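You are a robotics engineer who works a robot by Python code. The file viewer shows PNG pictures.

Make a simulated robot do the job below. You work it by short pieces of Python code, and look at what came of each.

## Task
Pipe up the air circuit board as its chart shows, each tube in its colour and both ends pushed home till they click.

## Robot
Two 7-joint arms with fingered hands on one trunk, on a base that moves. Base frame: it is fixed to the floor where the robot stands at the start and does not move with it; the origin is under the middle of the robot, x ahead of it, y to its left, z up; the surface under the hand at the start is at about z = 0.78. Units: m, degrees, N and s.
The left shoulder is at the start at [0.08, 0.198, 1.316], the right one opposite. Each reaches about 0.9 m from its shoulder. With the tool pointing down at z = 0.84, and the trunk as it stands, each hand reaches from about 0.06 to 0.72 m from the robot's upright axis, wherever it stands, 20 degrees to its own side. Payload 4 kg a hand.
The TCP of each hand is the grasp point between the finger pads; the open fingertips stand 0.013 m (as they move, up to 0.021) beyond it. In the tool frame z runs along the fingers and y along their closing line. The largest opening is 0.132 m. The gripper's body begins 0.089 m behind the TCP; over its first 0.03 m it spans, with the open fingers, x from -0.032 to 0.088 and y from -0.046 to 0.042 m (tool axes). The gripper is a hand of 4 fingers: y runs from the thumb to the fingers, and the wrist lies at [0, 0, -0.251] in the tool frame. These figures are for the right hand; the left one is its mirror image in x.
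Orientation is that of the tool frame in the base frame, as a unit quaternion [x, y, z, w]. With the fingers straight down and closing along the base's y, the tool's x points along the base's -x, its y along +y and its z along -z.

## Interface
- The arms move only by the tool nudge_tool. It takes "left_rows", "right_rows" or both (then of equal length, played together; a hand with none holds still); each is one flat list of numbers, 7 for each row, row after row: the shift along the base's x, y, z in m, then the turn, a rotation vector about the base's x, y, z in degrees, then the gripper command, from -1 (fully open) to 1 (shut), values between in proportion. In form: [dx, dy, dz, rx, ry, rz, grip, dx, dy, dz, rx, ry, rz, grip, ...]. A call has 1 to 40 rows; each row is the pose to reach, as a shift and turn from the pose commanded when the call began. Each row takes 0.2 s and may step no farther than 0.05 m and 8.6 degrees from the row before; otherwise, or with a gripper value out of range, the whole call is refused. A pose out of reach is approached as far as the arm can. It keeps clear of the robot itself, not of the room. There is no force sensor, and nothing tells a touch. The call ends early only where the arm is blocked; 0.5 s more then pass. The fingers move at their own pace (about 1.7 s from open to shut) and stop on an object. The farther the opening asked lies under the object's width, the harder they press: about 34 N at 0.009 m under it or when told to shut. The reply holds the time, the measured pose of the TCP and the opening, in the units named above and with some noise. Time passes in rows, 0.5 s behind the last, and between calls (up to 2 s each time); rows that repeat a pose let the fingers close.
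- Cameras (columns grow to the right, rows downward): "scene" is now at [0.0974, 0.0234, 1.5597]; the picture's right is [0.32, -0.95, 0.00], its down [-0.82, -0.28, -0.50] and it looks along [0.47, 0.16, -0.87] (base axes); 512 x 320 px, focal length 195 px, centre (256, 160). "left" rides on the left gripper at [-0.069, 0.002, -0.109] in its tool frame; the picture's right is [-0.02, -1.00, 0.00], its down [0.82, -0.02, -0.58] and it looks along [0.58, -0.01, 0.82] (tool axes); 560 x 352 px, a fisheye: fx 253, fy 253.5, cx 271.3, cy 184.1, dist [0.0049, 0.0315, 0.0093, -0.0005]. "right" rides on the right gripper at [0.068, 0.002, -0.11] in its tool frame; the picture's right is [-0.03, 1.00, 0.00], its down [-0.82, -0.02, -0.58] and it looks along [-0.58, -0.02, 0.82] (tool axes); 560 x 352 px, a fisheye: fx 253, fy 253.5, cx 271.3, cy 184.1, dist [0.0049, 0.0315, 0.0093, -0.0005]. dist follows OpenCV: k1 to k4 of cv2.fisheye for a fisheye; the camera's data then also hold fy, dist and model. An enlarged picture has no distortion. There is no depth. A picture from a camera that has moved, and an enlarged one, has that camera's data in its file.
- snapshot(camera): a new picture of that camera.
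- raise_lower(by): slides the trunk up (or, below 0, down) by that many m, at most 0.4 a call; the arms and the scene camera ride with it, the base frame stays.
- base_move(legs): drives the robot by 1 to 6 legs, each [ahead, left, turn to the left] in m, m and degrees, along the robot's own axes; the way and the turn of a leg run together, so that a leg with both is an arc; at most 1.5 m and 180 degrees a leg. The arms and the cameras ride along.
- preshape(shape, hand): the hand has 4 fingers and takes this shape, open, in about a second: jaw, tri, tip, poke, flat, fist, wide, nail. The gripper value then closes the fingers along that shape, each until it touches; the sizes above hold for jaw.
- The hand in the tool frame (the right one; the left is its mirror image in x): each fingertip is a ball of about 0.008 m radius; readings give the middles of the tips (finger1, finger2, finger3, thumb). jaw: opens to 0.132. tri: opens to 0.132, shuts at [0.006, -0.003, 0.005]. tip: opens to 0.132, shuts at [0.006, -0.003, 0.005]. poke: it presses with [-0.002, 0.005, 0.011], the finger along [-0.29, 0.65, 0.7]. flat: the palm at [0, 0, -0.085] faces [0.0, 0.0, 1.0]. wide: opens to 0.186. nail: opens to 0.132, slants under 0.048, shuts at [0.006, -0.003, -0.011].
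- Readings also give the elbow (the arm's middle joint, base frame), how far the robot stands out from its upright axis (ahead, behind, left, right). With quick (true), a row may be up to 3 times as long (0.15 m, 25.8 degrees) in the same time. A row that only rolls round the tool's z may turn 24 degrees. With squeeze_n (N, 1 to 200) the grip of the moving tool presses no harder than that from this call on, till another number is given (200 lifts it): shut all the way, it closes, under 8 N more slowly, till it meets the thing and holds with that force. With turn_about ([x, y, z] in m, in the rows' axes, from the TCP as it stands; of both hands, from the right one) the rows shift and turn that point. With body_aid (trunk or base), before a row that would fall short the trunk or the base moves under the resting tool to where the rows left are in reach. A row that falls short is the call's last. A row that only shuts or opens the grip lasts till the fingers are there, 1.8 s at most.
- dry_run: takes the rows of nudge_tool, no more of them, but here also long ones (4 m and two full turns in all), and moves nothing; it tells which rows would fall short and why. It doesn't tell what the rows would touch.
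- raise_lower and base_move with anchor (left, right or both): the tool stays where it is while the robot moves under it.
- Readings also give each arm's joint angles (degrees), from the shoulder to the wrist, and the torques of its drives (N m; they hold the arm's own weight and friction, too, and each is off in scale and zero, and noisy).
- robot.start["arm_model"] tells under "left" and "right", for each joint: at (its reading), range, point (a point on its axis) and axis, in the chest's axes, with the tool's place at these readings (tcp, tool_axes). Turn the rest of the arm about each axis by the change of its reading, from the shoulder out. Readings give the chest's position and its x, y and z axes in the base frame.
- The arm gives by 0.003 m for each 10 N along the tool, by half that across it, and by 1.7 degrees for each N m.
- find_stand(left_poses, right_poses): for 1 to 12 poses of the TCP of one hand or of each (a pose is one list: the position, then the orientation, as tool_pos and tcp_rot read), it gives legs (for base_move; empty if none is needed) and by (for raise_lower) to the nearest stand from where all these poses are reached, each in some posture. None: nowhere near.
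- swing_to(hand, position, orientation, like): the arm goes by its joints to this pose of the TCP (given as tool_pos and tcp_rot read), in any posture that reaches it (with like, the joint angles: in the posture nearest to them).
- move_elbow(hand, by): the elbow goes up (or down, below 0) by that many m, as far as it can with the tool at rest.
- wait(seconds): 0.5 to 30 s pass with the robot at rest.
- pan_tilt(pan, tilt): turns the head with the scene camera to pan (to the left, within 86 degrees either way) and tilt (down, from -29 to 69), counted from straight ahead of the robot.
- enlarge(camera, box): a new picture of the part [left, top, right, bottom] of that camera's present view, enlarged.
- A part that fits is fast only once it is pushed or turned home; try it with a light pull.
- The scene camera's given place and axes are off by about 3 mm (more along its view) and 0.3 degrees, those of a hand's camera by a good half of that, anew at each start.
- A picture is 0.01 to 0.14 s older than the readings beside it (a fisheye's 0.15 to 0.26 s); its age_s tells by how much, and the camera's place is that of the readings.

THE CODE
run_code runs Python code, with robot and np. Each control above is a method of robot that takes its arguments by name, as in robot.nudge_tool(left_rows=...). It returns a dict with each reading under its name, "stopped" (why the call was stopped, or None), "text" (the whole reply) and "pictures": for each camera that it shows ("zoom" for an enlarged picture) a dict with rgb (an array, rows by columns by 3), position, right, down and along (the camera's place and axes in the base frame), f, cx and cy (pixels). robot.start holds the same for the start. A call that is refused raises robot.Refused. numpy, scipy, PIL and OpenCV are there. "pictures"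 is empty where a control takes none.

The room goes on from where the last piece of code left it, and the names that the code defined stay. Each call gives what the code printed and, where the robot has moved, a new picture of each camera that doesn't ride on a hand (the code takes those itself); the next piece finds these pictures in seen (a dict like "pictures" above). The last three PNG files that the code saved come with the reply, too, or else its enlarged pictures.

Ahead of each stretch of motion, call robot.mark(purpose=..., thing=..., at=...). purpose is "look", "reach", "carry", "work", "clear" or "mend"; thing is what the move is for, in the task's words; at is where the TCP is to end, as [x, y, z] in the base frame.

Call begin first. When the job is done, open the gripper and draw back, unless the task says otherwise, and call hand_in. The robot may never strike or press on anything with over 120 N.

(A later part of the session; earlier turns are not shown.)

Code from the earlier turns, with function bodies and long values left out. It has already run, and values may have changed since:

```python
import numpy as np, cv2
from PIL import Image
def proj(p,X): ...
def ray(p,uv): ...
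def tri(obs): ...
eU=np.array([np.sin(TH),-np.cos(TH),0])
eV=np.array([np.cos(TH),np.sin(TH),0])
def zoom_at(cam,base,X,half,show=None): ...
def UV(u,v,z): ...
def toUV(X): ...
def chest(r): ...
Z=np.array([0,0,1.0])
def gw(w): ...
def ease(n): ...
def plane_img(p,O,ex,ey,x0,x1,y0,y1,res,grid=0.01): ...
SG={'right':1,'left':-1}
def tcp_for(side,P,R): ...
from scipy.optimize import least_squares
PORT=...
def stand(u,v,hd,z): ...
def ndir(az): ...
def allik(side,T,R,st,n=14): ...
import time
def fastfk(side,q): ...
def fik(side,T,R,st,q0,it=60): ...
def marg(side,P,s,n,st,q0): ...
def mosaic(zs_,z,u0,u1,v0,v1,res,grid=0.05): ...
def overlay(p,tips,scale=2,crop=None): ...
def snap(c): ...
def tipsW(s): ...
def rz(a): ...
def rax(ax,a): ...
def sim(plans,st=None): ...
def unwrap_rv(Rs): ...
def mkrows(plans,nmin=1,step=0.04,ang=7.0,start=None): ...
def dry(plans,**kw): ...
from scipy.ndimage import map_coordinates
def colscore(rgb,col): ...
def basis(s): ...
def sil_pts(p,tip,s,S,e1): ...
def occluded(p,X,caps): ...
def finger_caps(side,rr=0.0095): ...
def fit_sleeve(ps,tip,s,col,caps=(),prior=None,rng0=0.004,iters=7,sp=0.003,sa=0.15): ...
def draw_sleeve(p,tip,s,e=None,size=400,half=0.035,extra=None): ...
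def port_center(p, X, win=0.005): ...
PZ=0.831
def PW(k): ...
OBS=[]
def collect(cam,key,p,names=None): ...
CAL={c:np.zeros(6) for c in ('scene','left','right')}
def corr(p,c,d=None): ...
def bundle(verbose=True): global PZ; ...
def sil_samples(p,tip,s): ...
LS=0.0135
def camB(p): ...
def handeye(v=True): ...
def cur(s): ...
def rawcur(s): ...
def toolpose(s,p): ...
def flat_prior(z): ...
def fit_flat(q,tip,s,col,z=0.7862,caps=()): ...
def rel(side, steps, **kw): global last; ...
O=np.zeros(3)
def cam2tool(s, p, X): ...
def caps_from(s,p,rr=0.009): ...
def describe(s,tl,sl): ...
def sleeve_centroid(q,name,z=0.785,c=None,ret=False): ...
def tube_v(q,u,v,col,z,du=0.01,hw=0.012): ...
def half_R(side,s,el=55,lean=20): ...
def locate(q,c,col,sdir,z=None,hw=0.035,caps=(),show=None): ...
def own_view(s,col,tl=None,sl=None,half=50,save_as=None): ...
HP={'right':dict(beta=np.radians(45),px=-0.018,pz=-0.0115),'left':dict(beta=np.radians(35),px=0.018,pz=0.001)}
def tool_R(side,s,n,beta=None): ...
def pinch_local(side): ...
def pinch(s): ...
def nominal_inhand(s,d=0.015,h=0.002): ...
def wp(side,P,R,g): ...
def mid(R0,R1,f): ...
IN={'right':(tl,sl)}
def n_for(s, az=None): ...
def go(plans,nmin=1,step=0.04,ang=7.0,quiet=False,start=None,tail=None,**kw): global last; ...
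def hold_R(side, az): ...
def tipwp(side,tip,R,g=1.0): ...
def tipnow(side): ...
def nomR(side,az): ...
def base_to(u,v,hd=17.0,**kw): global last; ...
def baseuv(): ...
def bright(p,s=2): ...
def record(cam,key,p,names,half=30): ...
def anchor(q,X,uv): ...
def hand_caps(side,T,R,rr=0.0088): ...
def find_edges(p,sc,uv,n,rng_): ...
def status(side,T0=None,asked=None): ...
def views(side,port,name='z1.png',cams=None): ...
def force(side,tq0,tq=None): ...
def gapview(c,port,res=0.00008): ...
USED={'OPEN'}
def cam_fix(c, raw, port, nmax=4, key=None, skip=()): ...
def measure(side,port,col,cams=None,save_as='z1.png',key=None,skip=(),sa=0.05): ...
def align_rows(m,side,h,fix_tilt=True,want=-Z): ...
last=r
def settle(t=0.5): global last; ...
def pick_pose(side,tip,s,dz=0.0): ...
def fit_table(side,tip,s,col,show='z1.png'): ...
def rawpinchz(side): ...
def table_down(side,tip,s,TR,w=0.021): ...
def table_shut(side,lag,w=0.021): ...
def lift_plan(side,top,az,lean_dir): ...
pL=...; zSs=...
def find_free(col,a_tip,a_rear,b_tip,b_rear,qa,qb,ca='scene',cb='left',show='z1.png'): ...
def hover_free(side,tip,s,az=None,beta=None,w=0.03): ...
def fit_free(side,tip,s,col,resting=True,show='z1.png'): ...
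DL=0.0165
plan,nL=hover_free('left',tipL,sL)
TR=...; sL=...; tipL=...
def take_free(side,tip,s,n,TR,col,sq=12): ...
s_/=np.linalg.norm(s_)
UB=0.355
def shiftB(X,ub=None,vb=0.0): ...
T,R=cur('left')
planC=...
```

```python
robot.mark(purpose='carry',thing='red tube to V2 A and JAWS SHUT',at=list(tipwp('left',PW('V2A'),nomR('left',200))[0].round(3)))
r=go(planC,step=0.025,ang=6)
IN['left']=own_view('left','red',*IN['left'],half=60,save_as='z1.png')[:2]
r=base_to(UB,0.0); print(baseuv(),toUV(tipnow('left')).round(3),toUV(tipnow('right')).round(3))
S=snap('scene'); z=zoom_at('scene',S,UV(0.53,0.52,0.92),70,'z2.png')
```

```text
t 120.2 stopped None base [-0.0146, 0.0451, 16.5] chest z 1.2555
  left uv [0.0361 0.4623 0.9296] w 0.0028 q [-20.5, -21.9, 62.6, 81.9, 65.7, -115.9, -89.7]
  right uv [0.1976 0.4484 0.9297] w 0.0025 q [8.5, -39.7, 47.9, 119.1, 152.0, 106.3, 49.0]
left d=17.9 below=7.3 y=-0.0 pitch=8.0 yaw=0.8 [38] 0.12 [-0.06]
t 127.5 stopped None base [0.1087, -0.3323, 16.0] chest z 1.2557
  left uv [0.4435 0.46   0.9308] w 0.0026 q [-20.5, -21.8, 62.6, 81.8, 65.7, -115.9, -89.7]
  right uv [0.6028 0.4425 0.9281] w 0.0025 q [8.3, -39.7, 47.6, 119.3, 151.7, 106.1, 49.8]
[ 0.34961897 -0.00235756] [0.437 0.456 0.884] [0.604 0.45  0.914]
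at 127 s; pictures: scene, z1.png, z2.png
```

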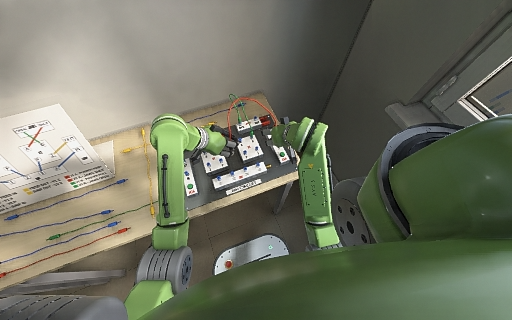

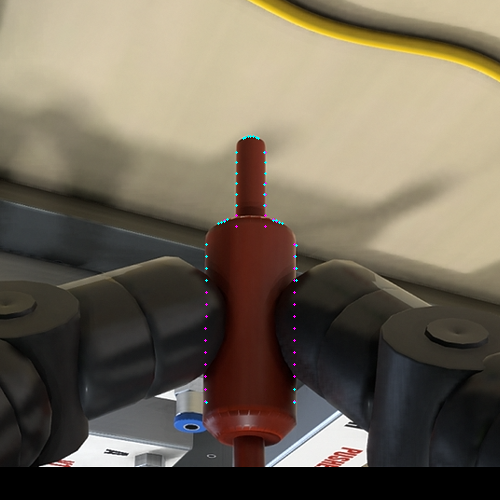

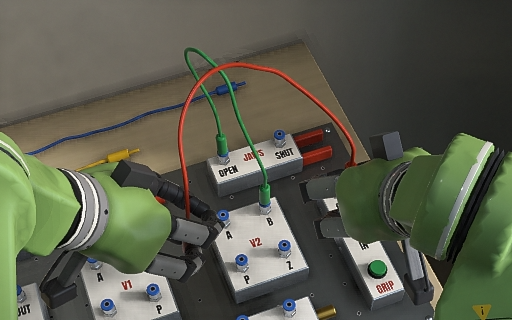

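```python
a=own_view('left','red',*IN['left'],half=60); b=own_view('right','red',*IN['right'],half=60); print(last['left_fingertips'])
Image.fromarray(np.clip((np.hstack([a[2],b[2]])/255.)**0.7*255,0,255).astype(np.uint8)).save('z1.png')
IN['left']=a[:2]; IN['right']=b[:2]
pR=snap('right'); z=zoom_at('right',pR,pinch('left'),40); Image.fromarray(np.clip((z['rgb'][::-1,::-1]/255.)**0.7*255,0,255).astype(np.uint8)).save('z2.png')
```

```text
left d=15.2 below=4.7 y=0.0 pitch=17.5 yaw=-1.4 [36] 0.38 [-0.53]
right d=18.9 below=4.7 y=-0.3 pitch=1.3 yaw=-0.0 [28] 0.11 [-0.09]
[[-0.0186, 0.0099, 0.0066], [0.0174, 0.0049, 0.0043], [0.0183, -0.0054, 0.005], [-0.0176, -0.0119, 0.0046]]
at 127 s; pictures: z1.png, z2.png
```

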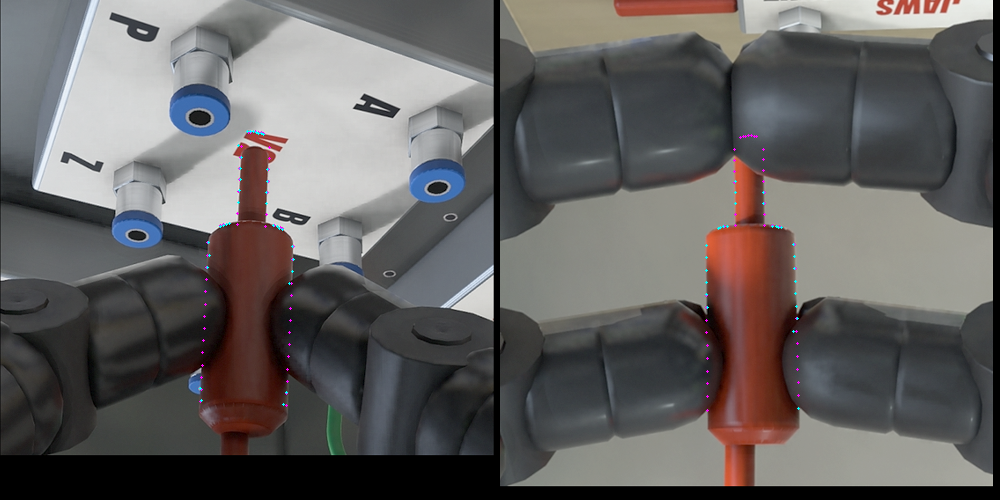

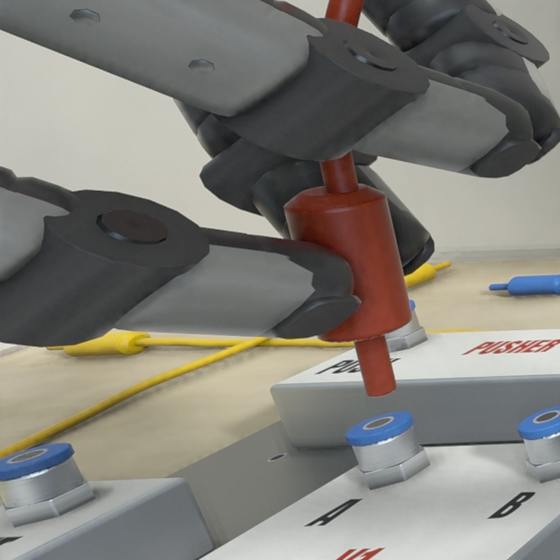

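```python
IN['left']=nominal_inhand('left',0.0168,0.0045)[:2]
RLh=nomR('left',205)
planD={'left':[tipwp('left',PW('V2A')+Z*0.035+ndir(215)*0.03,RLh),tipwp('left',PW('V2A')+Z*0.010,RLh)],'right':[tipwp('right',UV(0.615,0.50,0.92),nomR('right',-95))]}
if dry(planD,step=0.02,ang=6):
    r=go(planD,step=0.02,ang=6); settle()
    m=measure('left','V2A','red',key='i',sa=0.1)
```

```text
7 rows: every row is in reach
t 130.0 stopped None base [0.1087, -0.3323, 16.1] chest z 1.2567
  left uv [0.4941 0.5295 0.8879] w 0.0026 q [-24.7, -4.5, 50.3, 68.0, 52.9, -99.4, -93.9]
  right uv [0.6118 0.4896 0.933 ] w 0.0025 q [6.8, -30.4, 49.2, 110.0, 148.3, 108.0, 52.1]
right marks ['V2A', 'SHUT', 'GOUT'] shift [0.3 0.1 0.1] res [0.01, 0.27, 0.24]
left marks ['V2A', 'V2P', 'V2Z', 'SHUT'] shift [ 0.8 -1.7 -0.7] res [0.07, 0.25, 0.54, 0.51]
  left d=15.9 below=3.3 y=0.2 pitch=4.1 yaw=-1.6 [33, 28] 0.3 [-0.32 -0.38]
  tip-port mm (u,v,z) [-3.83 -1.24 10.52] tilt deg (u,v) [-4.3 -0.3]
at 131 s; pictures: scene, z1.png
```

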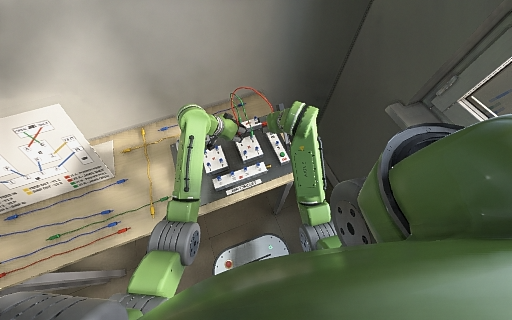

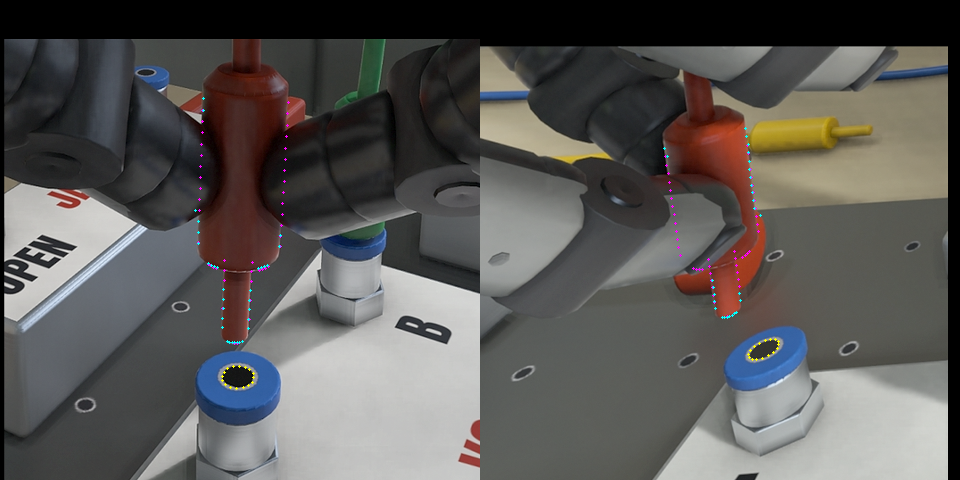

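```python
def approach(side,m,h=0.003,want=-Z):
    sh,rv=align_rows(m,side,h,True,want)
    rel(side,[(sh*np.array([0.7,0.7,0.35]),rv*0.6,1.0),(sh*np.array([1,1,0.75]),rv,1.0),(sh,rv,1.0)]); settle()
approach('left',m); m=measure('left','V2A','red')
```

```text
right marks ['SHUT', 'GOUT'] shift [ 0.4 -0.1  0.1] res [0.17, 0.25]
left marks ['V2P', 'V2Z'] shift [ 0.2 -0.8 -0.1] res [0.24, 0.28]
  left d=16.7 below=4.5 y=0.2 pitch=4.5 yaw=-1.6 [34, 37] 0.54 [-0.12 -0.31]
  tip-port mm (u,v,z) [-1.1   0.97  3.27] tilt deg (u,v) [-0.2  0.1]
at 132 s; pictures: scene, z1.png
```

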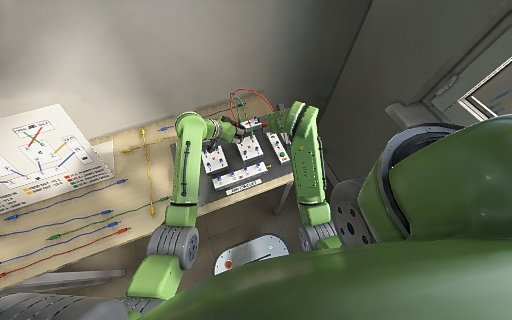

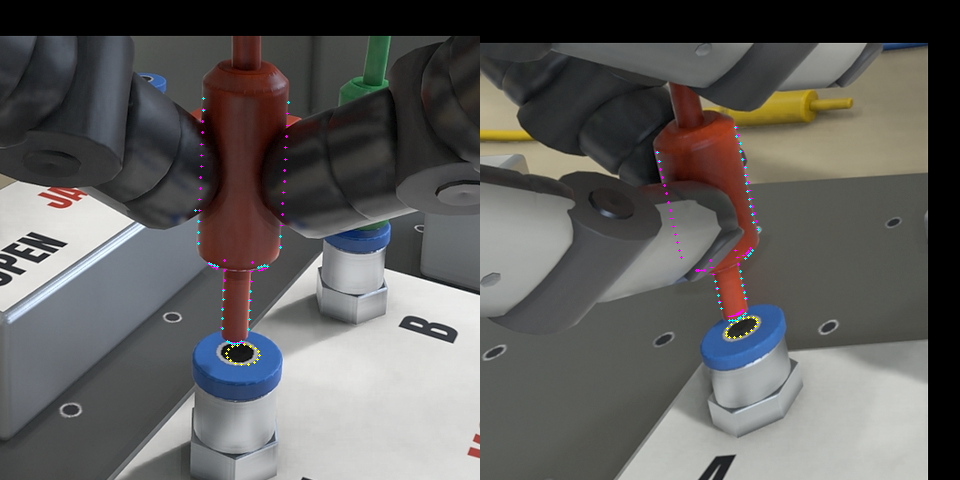

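```python
def sleeve_caps(tip,s): return [(tip-s*t,0.0027) for t in np.arange(0.001,0.014,0.0015)]+[(tip-s*t,0.0068) for t in np.arange(0.017,0.04,0.003)]
def port_fit(q,X,caps=(),win=0.004):
    rgb=q['rgb'].astype(np.float32); b=cv2.GaussianBlur((rgb[...,2]-rgb[...,0])/(rgb.sum(2)+60)*3,(0,0),0.6); H,W=b.shape
    th=np.linspace(0,2*np.pi,48,endpoint=False); D=np.outer(np.cos(th),eU)+np.outer(np.sin(th),eV); c0=proj(q,X)
    if not(10<c0[0]<W-10 and 10<c0[1]<H-10): return None
    vis=~(occluded(q,X+0.0028*D,caps)|occluded(q,X+0.004*D,caps))
    if vis.sum()<20: return None
    D=D[vis]; pi,po,pc=[proj(q,X+r*D) for r in (0.0026,0.0040,0.006)]; px=np.linalg.norm(proj(q,X+0.001*q['right'])-c0)*1000
    g=np.arange(-win*px,win*px+0.1,max(0.5,px*0.00015)); GX,GY=np.meshgrid(g,g); sh=np.stack([GX.ravel(),GY.ravel()],1)
    S=lambda P: map_coordinates(b,[P[None,:,1]+sh[:,1:2],P[None,:,0]+sh[:,0:1]],order=1,mode='nearest')
    vi,vo=S(pi),S(po); sc=np.minimum(vo-vi,0.5).mean(1); k=np.argmax(sc); d=sh[k]
    if sc[k]<0.14: return None
    rs=np.arange(0.0022,0.00441,0.0001)
    for it in range(2):
        P=proj(q,X+rs[None,:,None]*D[:,None])+d; v=map_coordinates(b,[P[...,1],P[...,0]],order=1,mode='nearest')
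        lo=v[:,:4].mean(1); hi=v[:,-4:].mean(1); ok=hi-lo>0.12
        if ok.sum()<16: return None
        fr=np.clip((v-lo[:,None])/np.maximum(hi-lo,1e-3)[:,None],0,1); re=rs[-1]+0.00005-fr.sum(1)*0.0001
        f=lambda x: (re-(x[2]+D@(x[0]*eU+x[1]*eV)))[ok]
        o=least_squares(lambda x: np.append(f(x*1e-3)/0.00008,(x[2]-3.25)/0.05),[0,0,3.25],loss='soft_l1'); d=d+proj(q,X+(o.x[0]*eU+o.x[1]*eV)*1e-3)-c0
    return c0+d
def cam_fix(c,raw,port,nmax=4,key=None,skip=(),caps=()):
    X0=PW(port); cand=sorted([k for k in PORT if k not in USED and k not in skip],key=lambda k:np.linalg.norm(PW(k)-X0)); A=np.eye(3)/0.0012**2; b=np.zeros(3); got=[]; obs=[]
    for k in cand[:9]:
        X=PW(k); uv=proj(raw,X); H,W=raw['rgb'].shape[:2]; w=X-raw['position']; dist=np.linalg.norm(w)
        if not(16<uv[0]<W-16 and 12<uv[1]<H-12) or -w[2]/dist<0.17 or (c!='scene' and np.hypot(uv[0]-271,uv[1]-184)>250): continue
        if caps and occluded(raw,X[None],[cp for cp in caps if cp[1]>0.003])[0]: continue
        z0=zoom_at(c,raw,X,42 if c=='scene' else float(np.clip(253*0.02/dist,28,70))); q=corr(z0,c); h=port_fit(q,X,caps)
        if h is None: continue
        if key: OBS.append((c,key,z0,k,h))
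        d=ray(q,h); M=np.eye(3)-np.outer(d,d); sg=0.00008+0.005*np.linalg.norm(X-X0); A+=M/sg**2; b+=M@(X-q['position'])/sg**2; got.append(k); obs.append((M,X-q['position']))
        if len(got)>=nmax: break
    t=np.linalg.solve(A,b); print(c,'marks',got,'shift',(toUV(t)*1000).round(1),'res',[round(float(np.linalg.norm(M@(w-t)))*1000,2) for M,w in obs]); return t
def measure(side,port,col,cams=None,save_as='z1.png',key=None,skip=(),sa=0.05):
    cams=cams or [side,'right' if side=='left' else 'left']; X=PW(port); qs=[]; raw={c:snap(c) for c in set(cams)|{side}}
    T,R=toolpose(side,raw[side]); tl,sl=IN[side]; o='right' if side=='left' else 'left'
    caps=hand_caps(side,T,R,0.008)+sleeve_caps(T+R.apply(tl),R.apply(sl))
    if o in raw: To,Ro=toolpose(o,raw[o]); caps+=hand_caps(o,To,Ro,0.008)
    fix={c:cam_fix(c,raw[c],port,key=key,skip=skip,caps=caps) for c in raw}
    T=T+fix[side]; tip=T+R.apply(tl); s=R.apply(sl)
    for c in cams:
        C=tip-0.014*s; uv=proj(raw[c],C)
        if not(10<uv[0]<raw[c]['rgb'].shape[1]-10 and 6<uv[1]<raw[c]['rgb'].shape[0]-6): print(c,'out of view'); continue
        dist=np.linalg.norm(C-raw[c]['position']); q=corr(zoom_at(c,raw[c],C,42 if c=='scene' else float(np.clip(253*0.034/dist,28,70))),c); q['position']=q['position']+fix[c]; qs.append(q)
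    caps=hand_caps(side,T,R)
    if o in raw: caps+=hand_caps(o,To+fix[o],Ro)
    tip,s,info=fit_sleeve(qs,tip,s,col,caps=caps,rng0=0.0025,sp=0.003,sa=sa)
    IN[side]=(R.inv().apply(tip-T),R.inv().apply(s))
    print(' ',side,describe(side,*IN[side]),info['n'],round(info['med'],2),info['bias'])
    print('  tip-port mm (u,v,z)',(toUV(tip-X)*1000).round(2),'tilt deg (u,v)',np.degrees(toUV(s)[:2]).round(1))
    th=np.linspace(0,2*np.pi,16,endpoint=False); ring=X+0.0025*(np.outer(np.cos(th),eU)+np.outer(np.sin(th),eV))
    if save_as: Image.fromarray(np.clip((np.hstack([draw_sleeve(q,tip,s,ob[3],480,0.036,ring)[::-1,::-1] for q,ob in zip(qs,info['obs'])])/255.)**0.75*255,0,255).astype(np.uint8)).save(save_as)
    return dict(tip=tip,s=s,T=T,R=R,X=X,qs=qs)
def bundle(verbose=True):
    global PZ
    names=list(PORT); keys=sorted({(o[0],o[1]) for o in OBS}); cams=['scene','left','right']; groups={}
    for o in OBS: g=groups.setdefault(id(o[2]),[o[0],keys.index((o[0],o[1])),o[2],[],[]]); g[3].append(names.index(o[3])); g[4].append(o[4])
    n=len(names); P0=np.array([PORT[k] for k in names])
    sig={'scene':np.array([.003,.003,.005,.005,.005,.005]),'left':np.array([.0015]*3+[.003]*3),'right':np.array([.0015]*3+[.003]*3)}
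    sp={'scene':np.array([.0004]*3+[.0008]*3),'left':np.array([.0009]*3+[.0012]*3),'right':np.array([.0009]*3+[.0012]*3)}
    def f(x):
        cal={c:x[6*i:6*i+6]*sig[c] for i,c in enumerate(cams)}; P=P0+x[18:18+2*n].reshape(n,2)*0.001; z=PZ+x[18+2*n]*0.001; dp=x[19+2*n:].reshape(-1,6)
        X=P[:,:1]*eU+P[:,1:]*eV+Z*z; rr=[x[:18],x[18:19+2*n]/10,dp.ravel()]
        for c,k,p,idx,uv in groups.values():
            q=corr(p,c,cal[c]+dp[k]*sp[c]); e=((proj(q,X[idx])-np.array(uv))/0.6).ravel(); rr.append(np.sign(e)*np.sqrt(2*(np.sqrt(1+e**2)-1)))
        return np.concatenate(rr)
    x0=np.zeros(19+2*n+6*len(keys))
    for i,c in enumerate(cams): x0[6*i:6*i+6]=CAL[c]/sig[c]
    o=least_squares(f,x0,max_nfev=12); x=o.x
    for i,c in enumerate(cams): CAL[c]=x[6*i:6*i+6]*sig[c]
    for i,k in enumerate(names): PORT[k]=tuple(P0[i]+x[18+2*i:20+2*i]*0.001)
    PZ+=x[18+2*n]*0.001
    for c in cams: print(c,(CAL[c][:3]*1000).round(2),np.degrees(CAL[c][3:]).round(3))
    print('PZ %.4f'%PZ,'median px',np.median(np.abs(o.fun[len(x):]*0.6)).round(2),'max',np.abs(o.fun[len(x):]*0.6).max().round(1),'port moves mm',np.abs(x[18:18+2*n]).max().round(2))
m=measure('left','V2A','red',key='j')
t0=time.time(); bundle(); print(time.time()-t0)
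m=measure('left','V2A','red')
```

```text
right marks ['V2A', 'SHUT', 'GOUT'] shift [0.4 0.  0.1] res [0.0, 0.21, 0.29]
left marks ['V2A', 'V2P', 'V2Z', 'SHUT'] shift [ 1.4 -1.2 -1. ] res [0.02, 0.11, 0.5, 0.15]
  left d=16.1 below=3.7 y=0.2 pitch=4.3 yaw=-1.5 [35, 37] 0.39 [-0.24 -0.61]
  tip-port mm (u,v,z) [-0.62  0.25  2.93] tilt deg (u,v) [-0.1  0.1]
scene [ 1.58  0.03 -1.31] [-0.098 -0.183  0.109]
left [-1.47 -1.64 -1.03] [0.174 0.046 0.073]
right [-0.39 -0.76 -1.11] [-0.081 -0.064 -0.066]
PZ 0.8335 median px 0.09 max 1.1 port moves mm 1.87
19.24519634246826
right marks ['V2A', 'SHUT', 'GOUT'] shift [-0.2 -0.3 -0.1] res [0.0, 0.11, 0.09]
left marks ['V2A', 'V2P', 'V2Z', 'SHUT'] shift [ 0.4 -0.2 -0.4] res [0.01, 0.11, 0.14, 0.25]
  left d=16.0 below=3.0 y=1.8 pitch=4.3 yaw=-1.7 [35, 37] 0.31 [-0.27 -0.57]
  tip-port mm (u,v,z) [-0.62  0.26  2.93] tilt deg (u,v) [-0.1  0.2]
at 132 s; pictures: z1.png
```

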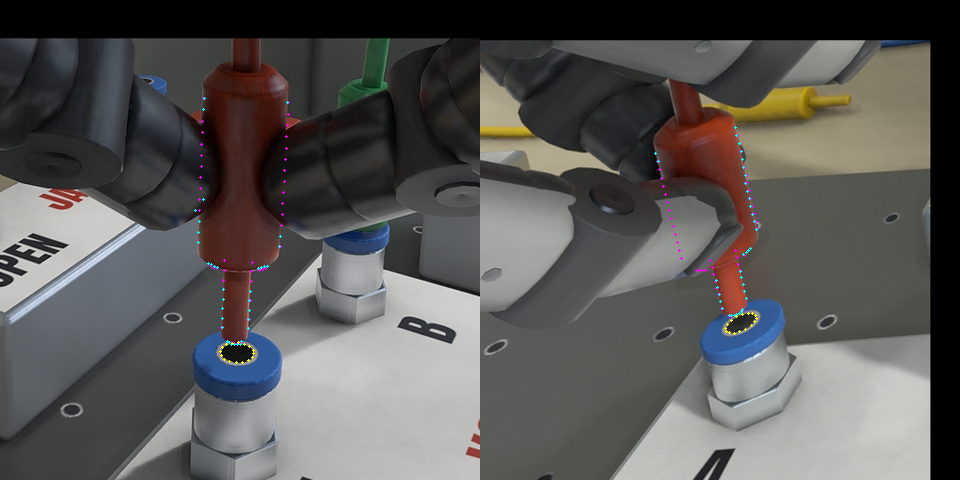

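```python
HP['left']['py']=0.0017
def pinch_local(side): return np.array([HP[side]['px']*SG[side],HP[side].get('py',0.0),HP[side]['pz']])
ZS=0.7858
ST={}
def feed(side,m,port,depth=0.008):
    robot.mark(purpose='work',thing='tube end into '+port,at=list((cur(side)[0]+m['X']-m['tip']-Z*0.013).round(3)))
    sh,_=align_rows(m,side,-depth,False); T0=cur(side)[0].copy(); xy=sh*np.array([1,1,0]); ST.update(tq0=last[side+'_joint torques'],T0=T0,h0=m['tip'][2]-m['X'][2],cmd=-depth,side=side,port=port)
    rel(side,[(xy+Z*sh[2]*f,1.0) for f in (0.1,0.27,0.5,0.76,1.0)]); return report('fed')
def report(what):
    side=ST['side']; d=toUV(cur(side)[0]-ST['T0']); h=ST['h0']+d[2]; F=force(side,ST['tq0'])
    print(what,'tip %.1f mm (commanded %.1f)'%(h*1000,ST['cmd']*1000),'drift',(d[:2]*1000).round(1),'force',F,'tips',[t[1] for t in last[side+'_fingertips']],last['stopped']); return h,F
def press(to=-0.0245,sq=24,xy=O):
    side=ST['side']; dz=to-ST['cmd']; n=max(2,int(np.ceil(abs(dz)/0.0035))); ST['cmd']=to
    rel(side,[((Z*dz+xy)*(i+1)/n,1.0) for i in range(n)],squeeze_n=sq); return report('pressed')
def pull(to=-0.0085):
    side=ST['side']; dz=to-ST['cmd']; ST['cmd']=to
    rel(side,[(Z*dz*f,1.0) for f in (0.35,0.7,0.9,1.0)]); return report('pulled')
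h,F=feed('left',m,'V2A')
if h<-0.004:
    h,F=press(); settle(); report('settled')
views('left','V2A')
```

```text
fed tip -6.2 mm (commanded -8.0) drift [ 0.8 -2.1] force [ 0.1  1.3 -4.7] tips [0.0099, 0.0049, -0.0054, -0.0119] None
pressed tip -16.2 mm (commanded -24.5) drift [-0.8 -0.2] force [ -0.    3.4 -12.3] tips [0.0092, 0.0049, -0.0054, -0.0098] None
settled tip -16.2 mm (commanded -24.5) drift [-0.8 -0.3] force [ -1.5   1.2 -10.9] tips [0.0092, 0.0049, -0.0054, -0.0098] None
at 135 s; pictures: scene, z1.png
```

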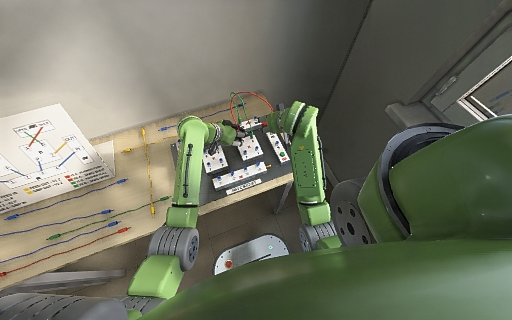

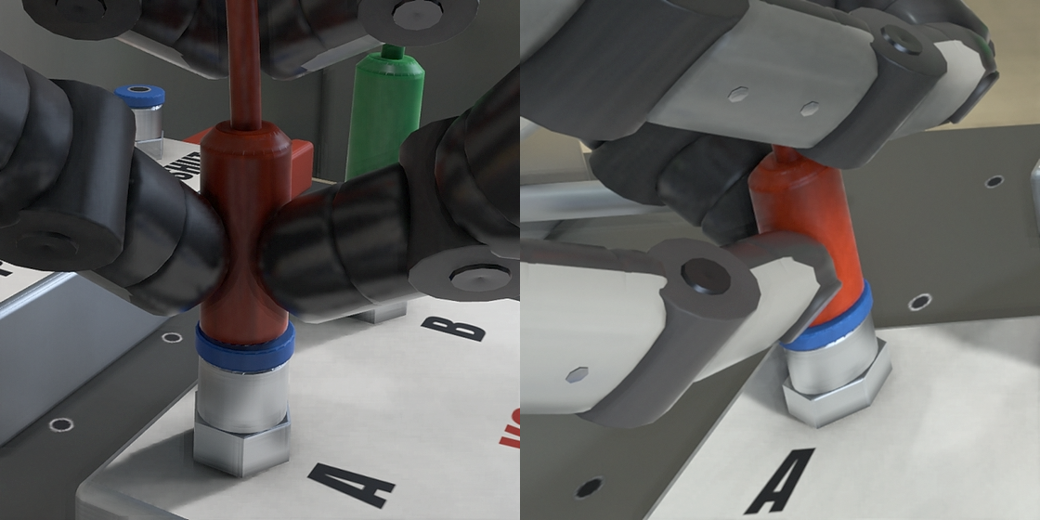

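```python
h,F=pull(-0.0108); ok_=h<-0.0125 and F[2]>2
views('left','V2A','z2.png')
def release(side,w=0.026,back=0.004):
    rel(side,[(-Z*back,1.0),(-Z*back,gw(w))])
if ok_:
    USED.add('V2A')
    robot.mark(purpose='clear',thing='red tube end in V2 A',at=list(tcp_for('left',UV(0.40,0.555,0.905),nomR('left',197)).round(3)))
    release('left'); T,R=cur('left'); RR=hold_R('right',-90)
    planE={'left':[(T+ndir(205)*0.05+Z*0.018,R,gw(0.03)),wp('left',UV(0.40,0.555,0.905),nomR('left',197),gw(0.04))],
           'right':[tipwp('right',UV(0.61,0.55,0.905),mid(cur('right')[1],RR,0.5)),tipwp('right',PW('SHUT')+Z*0.04,RR),tipwp('right',PW('SHUT')+Z*0.022,RR)]}
    if dry(planE,step=0.02,ang=6):
        robot.mark(purpose='carry',thing='red tube end to JAWS SHUT',at=list(tipwp('right',PW('SHUT'),RR)[0].round(3)))
        r=go(planE,step=0.02,ang=6); settle()
        m=measure('right','SHUT','red',key='k',sa=0.08)
```

```text
pulled tip -13.4 mm (commanded -10.8) drift [ 0.6 -0.9] force [3.7 1.8 5.9] tips [0.009, 0.0049, -0.0054, -0.0094] None
9 rows: every row is in reach
t 140.1 stopped None base [0.1087, -0.3323, 16.1] chest z 1.2555
  left uv [0.4076 0.5622 0.9203] w 0.0386 q [-10.7, -1.8, 54.3, 64.1, 70.2, -115.0, -102.6]
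  right uv [0.5928 0.6001 0.8688] w 0.0025 q [3.6, -10.6, 37.3, 89.5, 157.9, 89.4, 57.8]
right marks ['SHUT'] shift [ 1.3 -0.3 -0.5] res [0.01]
left marks ['SHUT', 'V2Z', 'V2P', 'V1B'] shift [ 0.2  0.9 -0.2] res [0.0, 0.26, 0.31, 0.39]
  right d=18.0 below=2.2 y=0.4 pitch=2.6 yaw=-0.0 [24, 30] 0.27 [-0.8  -0.15]
  tip-port mm (u,v,z) [-0.39 -2.93 23.96] tilt deg (u,v) [ 0.1 -1.4]
at 141 s; pictures: scene, z2.png, z1.png
```

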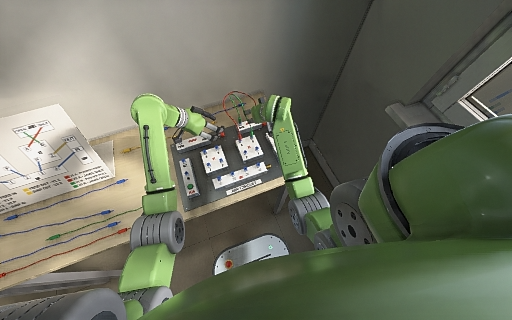

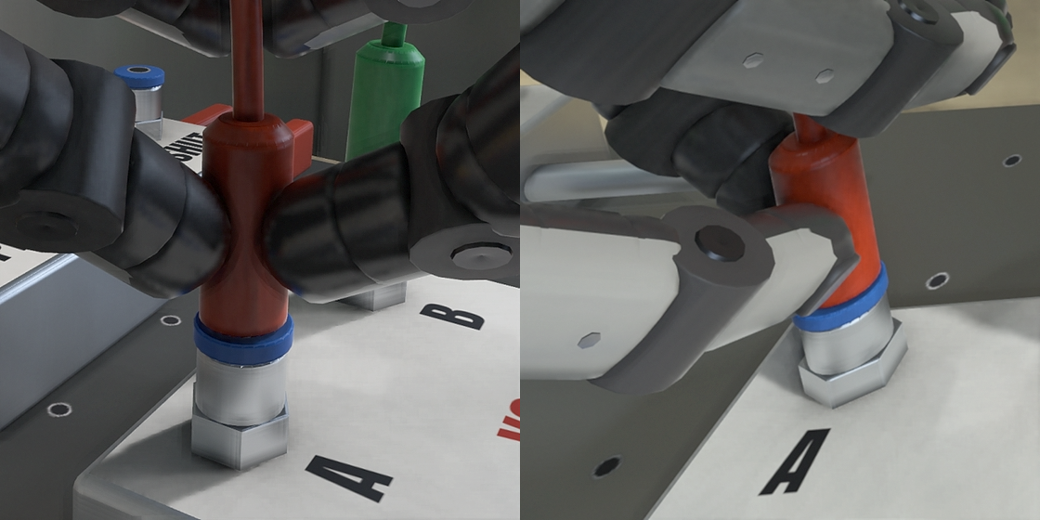

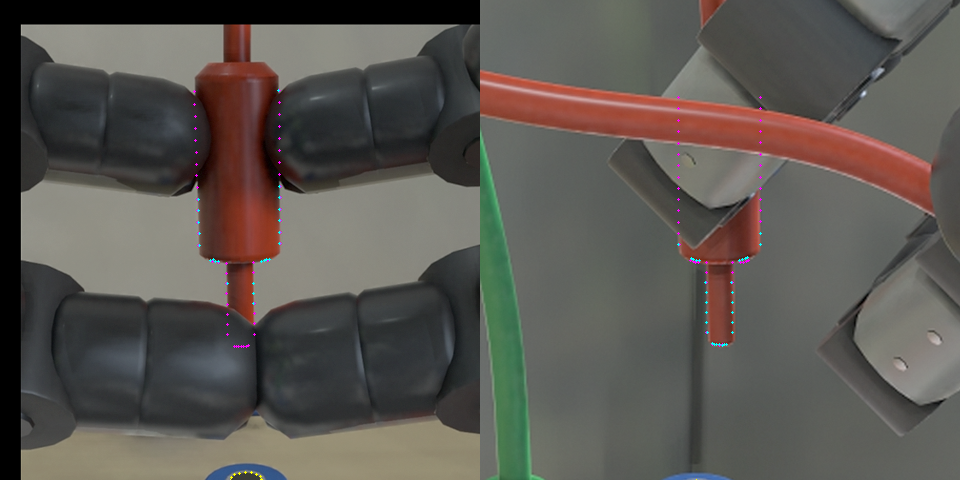

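```python
def overview(X=None,half=70,names=('z2.png','z3.png')):
    X=UV(0.48,0.53,0.92) if X is None else X
    S=snap('scene'); z=zoom_at('scene',S,X,half); Image.fromarray(cv2.resize(np.clip((z['rgb']/255.)**0.8*255,0,255).astype(np.uint8),None,fx=1.7,fy=1.7,interpolation=cv2.INTER_CUBIC)).save(names[0])
    if len(names)>1: Image.fromarray(cv2.resize(np.clip((np.hstack([snap('left')['rgb'][::-1,::-1],snap('right')['rgb'][::-1,::-1]])/255.)**0.8*255,0,255).astype(np.uint8),None,fx=1.4,fy=1.4,interpolation=cv2.INTER_CUBIC)).save(names[1])
overview()
```

```text
at 141 s; pictures: z2.png, z3.png
```

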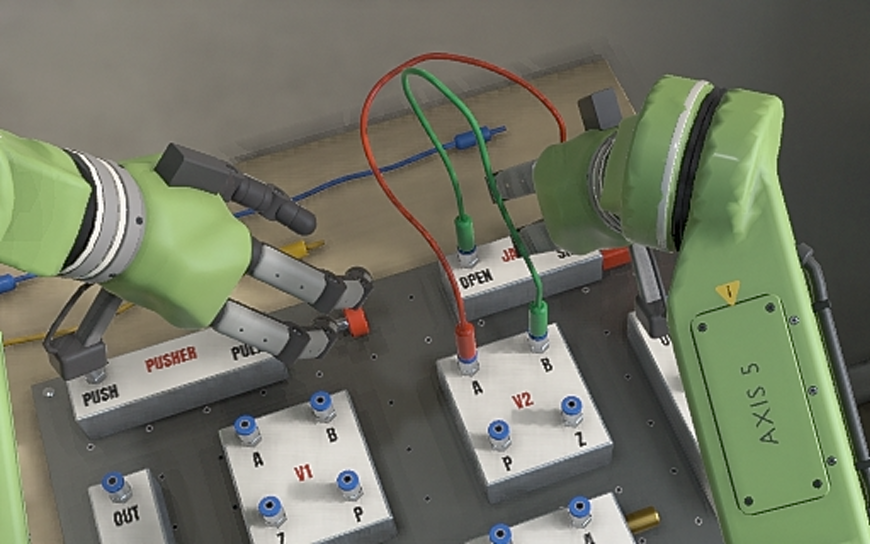

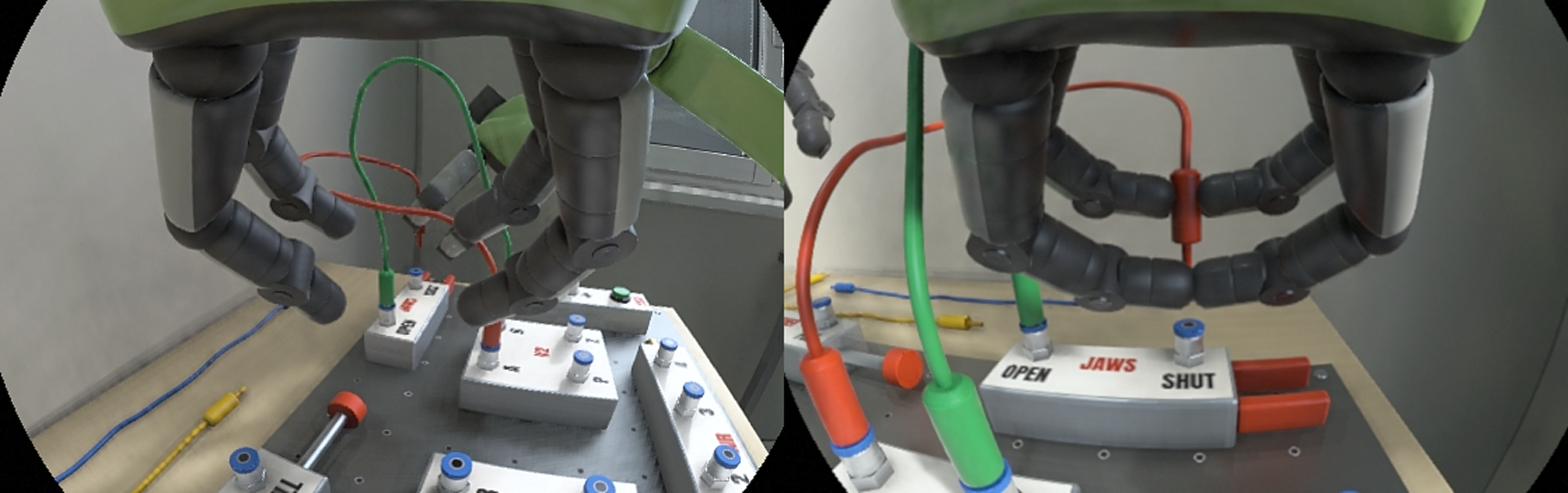

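```python
REF={}
def label_patch(c,raw,port,shift,n,pad=0.0):
    X=PW(port); C=X+n*0.016-Z*0.0187; q=corr(zoom_at(c,raw,C,55),c); q['position']=q['position']+shift
    lat=np.cross(Z,n); im=plane_img(q,C,lat,-n,-0.018-pad,0.018+pad,-0.013-2*pad,0.013+2*pad,0.0001,0)
    return cv2.GaussianBlur(im.astype(np.float32).mean(2),(0,0),1.5),lat
_cam_fix=cam_fix
def cam_fix(c,raw,port,nmax=4,key=None,skip=(),caps=()):
    X0=PW(port); cand=sorted([k for k in PORT if k not in USED and k not in skip],key=lambda k:np.linalg.norm(PW(k)-X0)); A=np.eye(3)/0.0012**2; b=np.zeros(3); got=[]; obs=[]
    for k in cand[:9]:
        X=PW(k); uv=proj(raw,X); H,W=raw['rgb'].shape[:2]; w=X-raw['position']; dist=np.linalg.norm(w)
        if not(16<uv[0]<W-16 and 12<uv[1]<H-12) or -w[2]/dist<0.17 or (c!='scene' and np.hypot(uv[0]-271,uv[1]-184)>250): continue
        if caps and occluded(raw,X[None],[cp for cp in caps if cp[1]>0.003])[0]: continue
        z0=zoom_at(c,raw,X,42 if c=='scene' else float(np.clip(253*0.02/dist,28,70))); q=corr(z0,c); h=port_fit(q,X,caps)
        if h is None: continue
        if key: OBS.append((c,key,z0,k,h))
        d=ray(q,h); M=np.eye(3)-np.outer(d,d); sg=0.00008+0.005*np.linalg.norm(X-X0); A+=M/sg**2; b+=M@(X-q['position'])/sg**2; got.append(k); obs.append((M,X-q['position']))
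        if len(got)>=nmax: break
    t=np.linalg.solve(A,b); note=''
    if c!='scene' and np.linalg.norm(raw['position']-X0)<0.19:
        if port in got:
            n=raw['position']-X0; n[2]=0; n/=np.linalg.norm(n); REF[(c,port)]=(label_patch(c,raw,port,t,n)[0],n)
        elif (c,port) in REF:
            ref,n=REF[(c,port)]; im,lat=label_patch(c,raw,port,t,n,0.004); rr=cv2.matchTemplate(im,ref,cv2.TM_CCOEFF_NORMED); iy,ix=np.unravel_index(np.argmax(rr),rr.shape)
            dx=(ix-(im.shape[1]-ref.shape[1])/2)*0.0001; note='label: match %.2f, sideways %.1f mm, along %.1f'%(rr.max(),dx*1000,(iy-(im.shape[0]-ref.shape[0])/2)*0.1)
            if rr.max()>0.6: t=t-lat*dx
    print(c,'marks',got,'shift',(toUV(t)*1000).round(1),'res',[round(float(np.linalg.norm(M@(w-t)))*1000,2) for M,w in obs],note); return t
m=measure('right','SHUT','red')
approach('right',m); m=measure('right','SHUT','red')
```

```text
right marks ['SHUT'] shift [ 1.3 -0.3 -0.5] res [0.01] 
left marks ['SHUT', 'V2Z', 'V2P', 'V1B'] shift [ 0.2  0.9 -0.2] res [0.0, 0.26, 0.31, 0.38] 
  right d=18.0 below=2.2 y=0.4 pitch=2.7 yaw=0.0 [24, 30] 0.24 [-0.78 -0.11]
  tip-port mm (u,v,z) [-0.41 -2.96 23.99] tilt deg (u,v) [ 0.  -1.5]
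right marks ['GOUT'] shift [-0.7  0.7  0.4] res [0.42] label: match 0.96, sideways 0.5 mm, along 0.5
left marks ['SHUT', 'V2Z', 'V2P', 'V1B'] shift [ 0.2  0.9 -0.2] res [0.0, 0.28, 0.33, 0.37] 
  right d=18.1 below=2.1 y=0.3 pitch=2.6 yaw=0.1 [23, 24] 0.25 [-0.87 -0.97]
  tip-port mm (u,v,z) [-0.67 -0.2   2.4 ] tilt deg (u,v) [0.  0.2]
at 142 s; pictures: scene, z1.png
```

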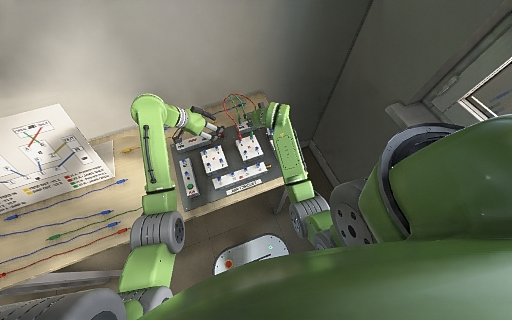

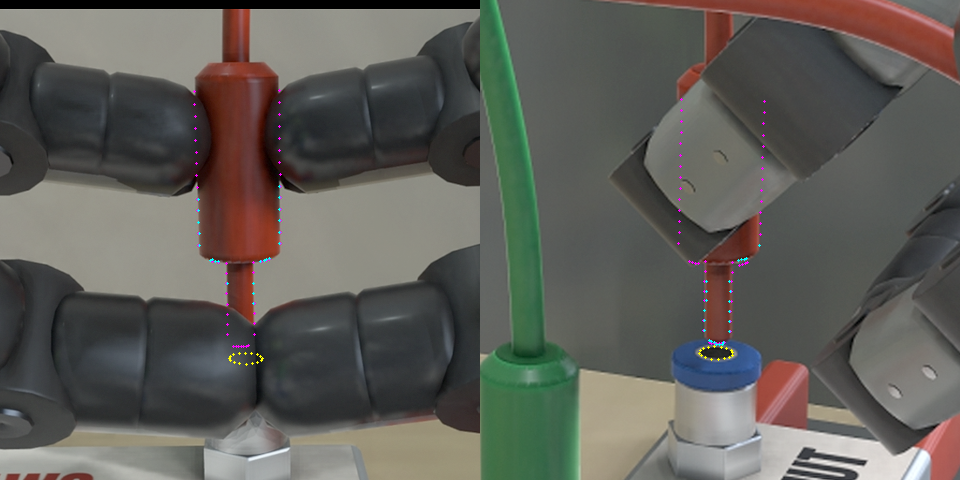

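```python
def feed(side,m,port,depth=0.008,sq=12):
    robot.mark(purpose='work',thing='tube end into '+port,at=list((cur(side)[0]+m['X']-m['tip']-Z*0.013).round(3)))
    sh,_=align_rows(m,side,-depth,False); T0=cur(side)[0].copy(); xy=sh*np.array([1,1,0]); ST.update(tq0=last[side+'_joint torques'],T0=T0,h0=m['tip'][2]-m['X'][2],cmd=-depth,side=side,port=port)
    rel(side,[(xy+Z*sh[2]*f,1.0) for f in (0.1,0.27,0.5,0.76,1.0)],squeeze_n=sq); return report('fed')
h,F=feed('right',m,'SHUT')
if h<-0.004:
    h,F=press(-0.0255,26); settle(); report('settled')
views('right','SHUT')
```

```text
fed tip -3.4 mm (commanded -8.0) drift [-0.5  0.3] force [ 0.5 -0.3 -4. ] tips [0.0039, 0.0107, -0.0107, -0.0062] None
at 144 s; pictures: scene, z1.png
```

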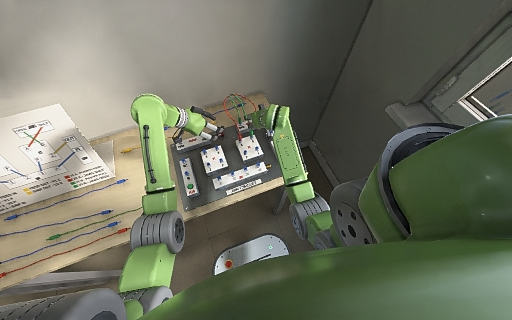

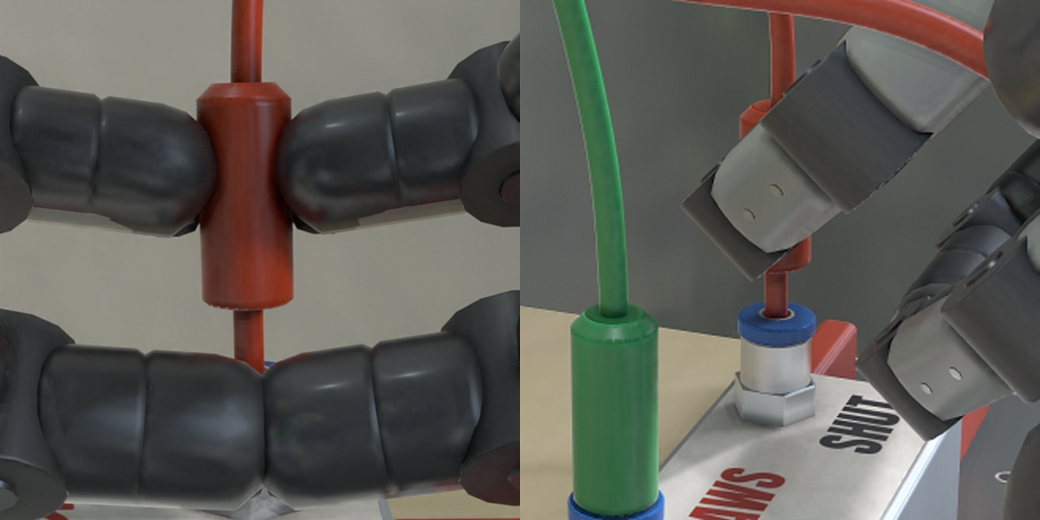

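```python
h,F=press(-0.0265,26); settle(); report('settled'); views('right','SHUT')
```

```text
pressed tip -14.4 mm (commanded -26.5) drift [0.9 1.3] force [ -1.6   2.5 -14.2] tips [0.0039, 0.0107, -0.0126, -0.0062] None
settled tip -14.4 mm (commanded -26.5) drift [0.9 1.3] force [ -1.6   1.8 -13.7] tips [0.0039, 0.0107, -0.0126, -0.0062] None
at 146 s; pictures: scene, z1.png
```

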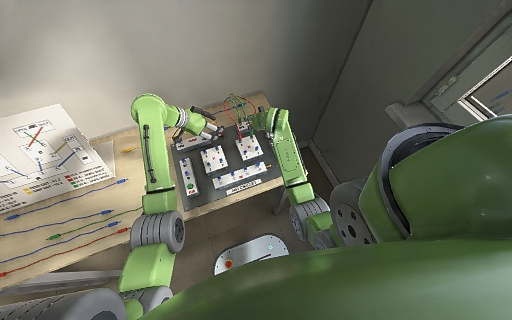

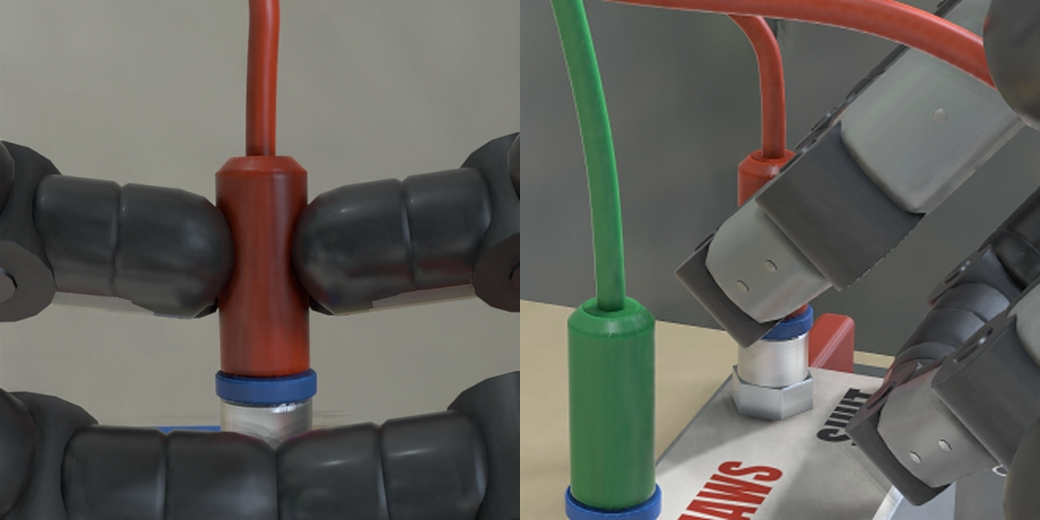

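```python
h,F=pull(-0.0095); ok_=h<-0.0115 and F[2]>2
views('right','SHUT')
if ok_:
    USED.add('SHUT')
    robot.mark(purpose='clear',thing='red tube end in JAWS SHUT',at=list(tcp_for('right',UV(0.60,0.46,0.90),nomR('right',-92)).round(3)))
    release('right',0.022); T,R=cur('right')
    planF={'right':[(T+Z*0.022+ndir(-85)*0.025,R,gw(0.026)),(T+Z*0.045+ndir(-80)*0.08,R,gw(0.026)),wp('right',UV(0.60,0.455,0.90),nomR('right',-95),gw(0.022))],
           'left':[wp('left',UV(0.28,0.51,0.91),nomR('left',200),gw(0.036)),wp('left',UV(0.17,0.46,0.895),nomR('left',205),gw(0.034))]}
    if dry(planF,step=0.03): r=go(planF,step=0.03)
    overview(UV(0.53,0.58,0.9),55,('z2.png',))
    for vb,zt in ((0.0,1.255),(0.04,1.255),(0.04,1.22)):
        R1=tool_R('right',ndir(88),Z); q,e,mm=fik('right',tcp_for('right',UV(0.109,0.757,0.788),R1),R1,stand(0.05,vb,16.5,zt),[-15,30,30,30,110,55,-90]); print(vb,zt,q.round(0),round(e,4),round(mm))
```

```text
pulled tip -12.7 mm (commanded -9.5) drift [0.7 0.6] force [ 0.8  0.5 10.1] tips [0.0039, 0.0112, -0.0107, -0.0062] None
10 rows: every row is in reach
t 151.2 stopped None base [0.1087, -0.3323, 16.1] chest z 1.256
  right uv [0.5982 0.4479 0.8816] w 0.0213 q [6.2, -38.5, 40.2, 117.3, 154.4, 94.3, 58.3]
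  left uv [0.1772 0.466  0.9113] w 0.0349 q [23.6, -30.1, 69.5, 77.4, 94.3, -139.9, -106.1]
0.0 1.255 [-18.  32.  14.  38. 146.  44. -71.] 0.0 18
0.04 1.255 [-19.  19.  23.  48. 145.  50. -74.] 0.0 19
0.04 1.22 [-19.  17.  25.  53. 145.  57. -79.] 0.0 19
at 151 s; pictures: scene, z1.png, z2.png
```

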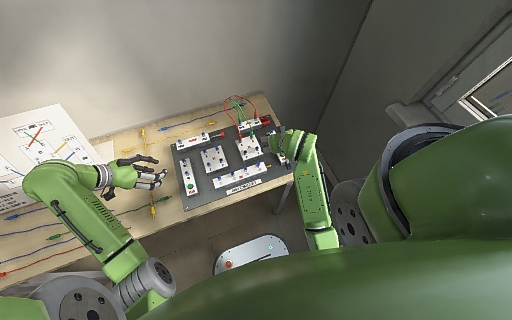

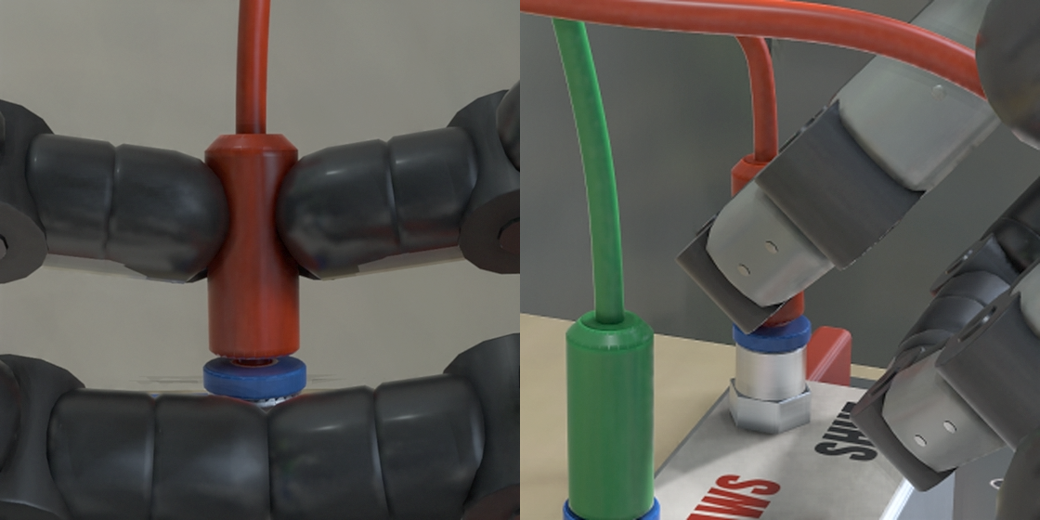

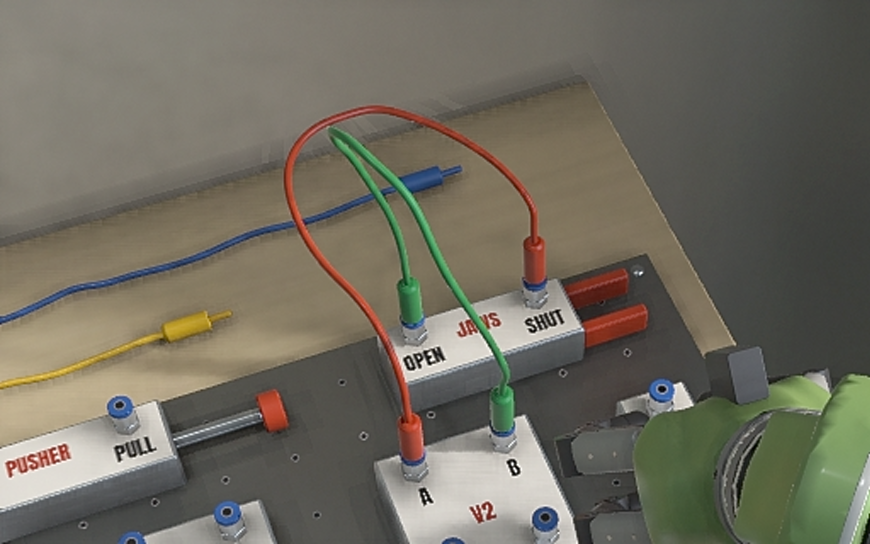

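```python
def seat_view(c,ports,res=0.0001,name='z1.png',raw=None):
    p=snap(c) if raw is None else raw; ims=[]
    for port in ports:
        X=PW(port); dist=np.linalg.norm(X-p['position']); uv=proj(p,X); H,W=p['rgb'].shape[:2]
        if not(10<uv[0]<W-10 and 6<uv[1]<H-6): continue
        q=corr(zoom_at(c,p,X+Z*0.008,42 if c=='scene' else float(np.clip(253*0.03/dist,24,70))),c); w=X-q['position']; ex=np.cross(w,Z); ex/=np.linalg.norm(ex)
        im=np.clip((plane_img(q,X,ex,Z,-0.012,0.012,-0.022,0.036,res,0.005)/255.)**0.7*255,0,255).astype(np.uint8); cv2.putText(im,port,(60,im.shape[0]-8),0,0.6,(0,0,0),2); ims.append(im)
    if name: Image.fromarray(np.hstack(ims)).save(name)
    return ims
seat_view('right',['OPEN','SHUT','V2A','V2B']); seat_view('scene',['OPEN','SHUT','V2A','V2B'],name='z2.png'); _=seat_view('left',['OPEN','SHUT','V2A','V2B'],name='z3.png')
```

```text
at 151 s; pictures: z1.png, z2.png, z3.png
```

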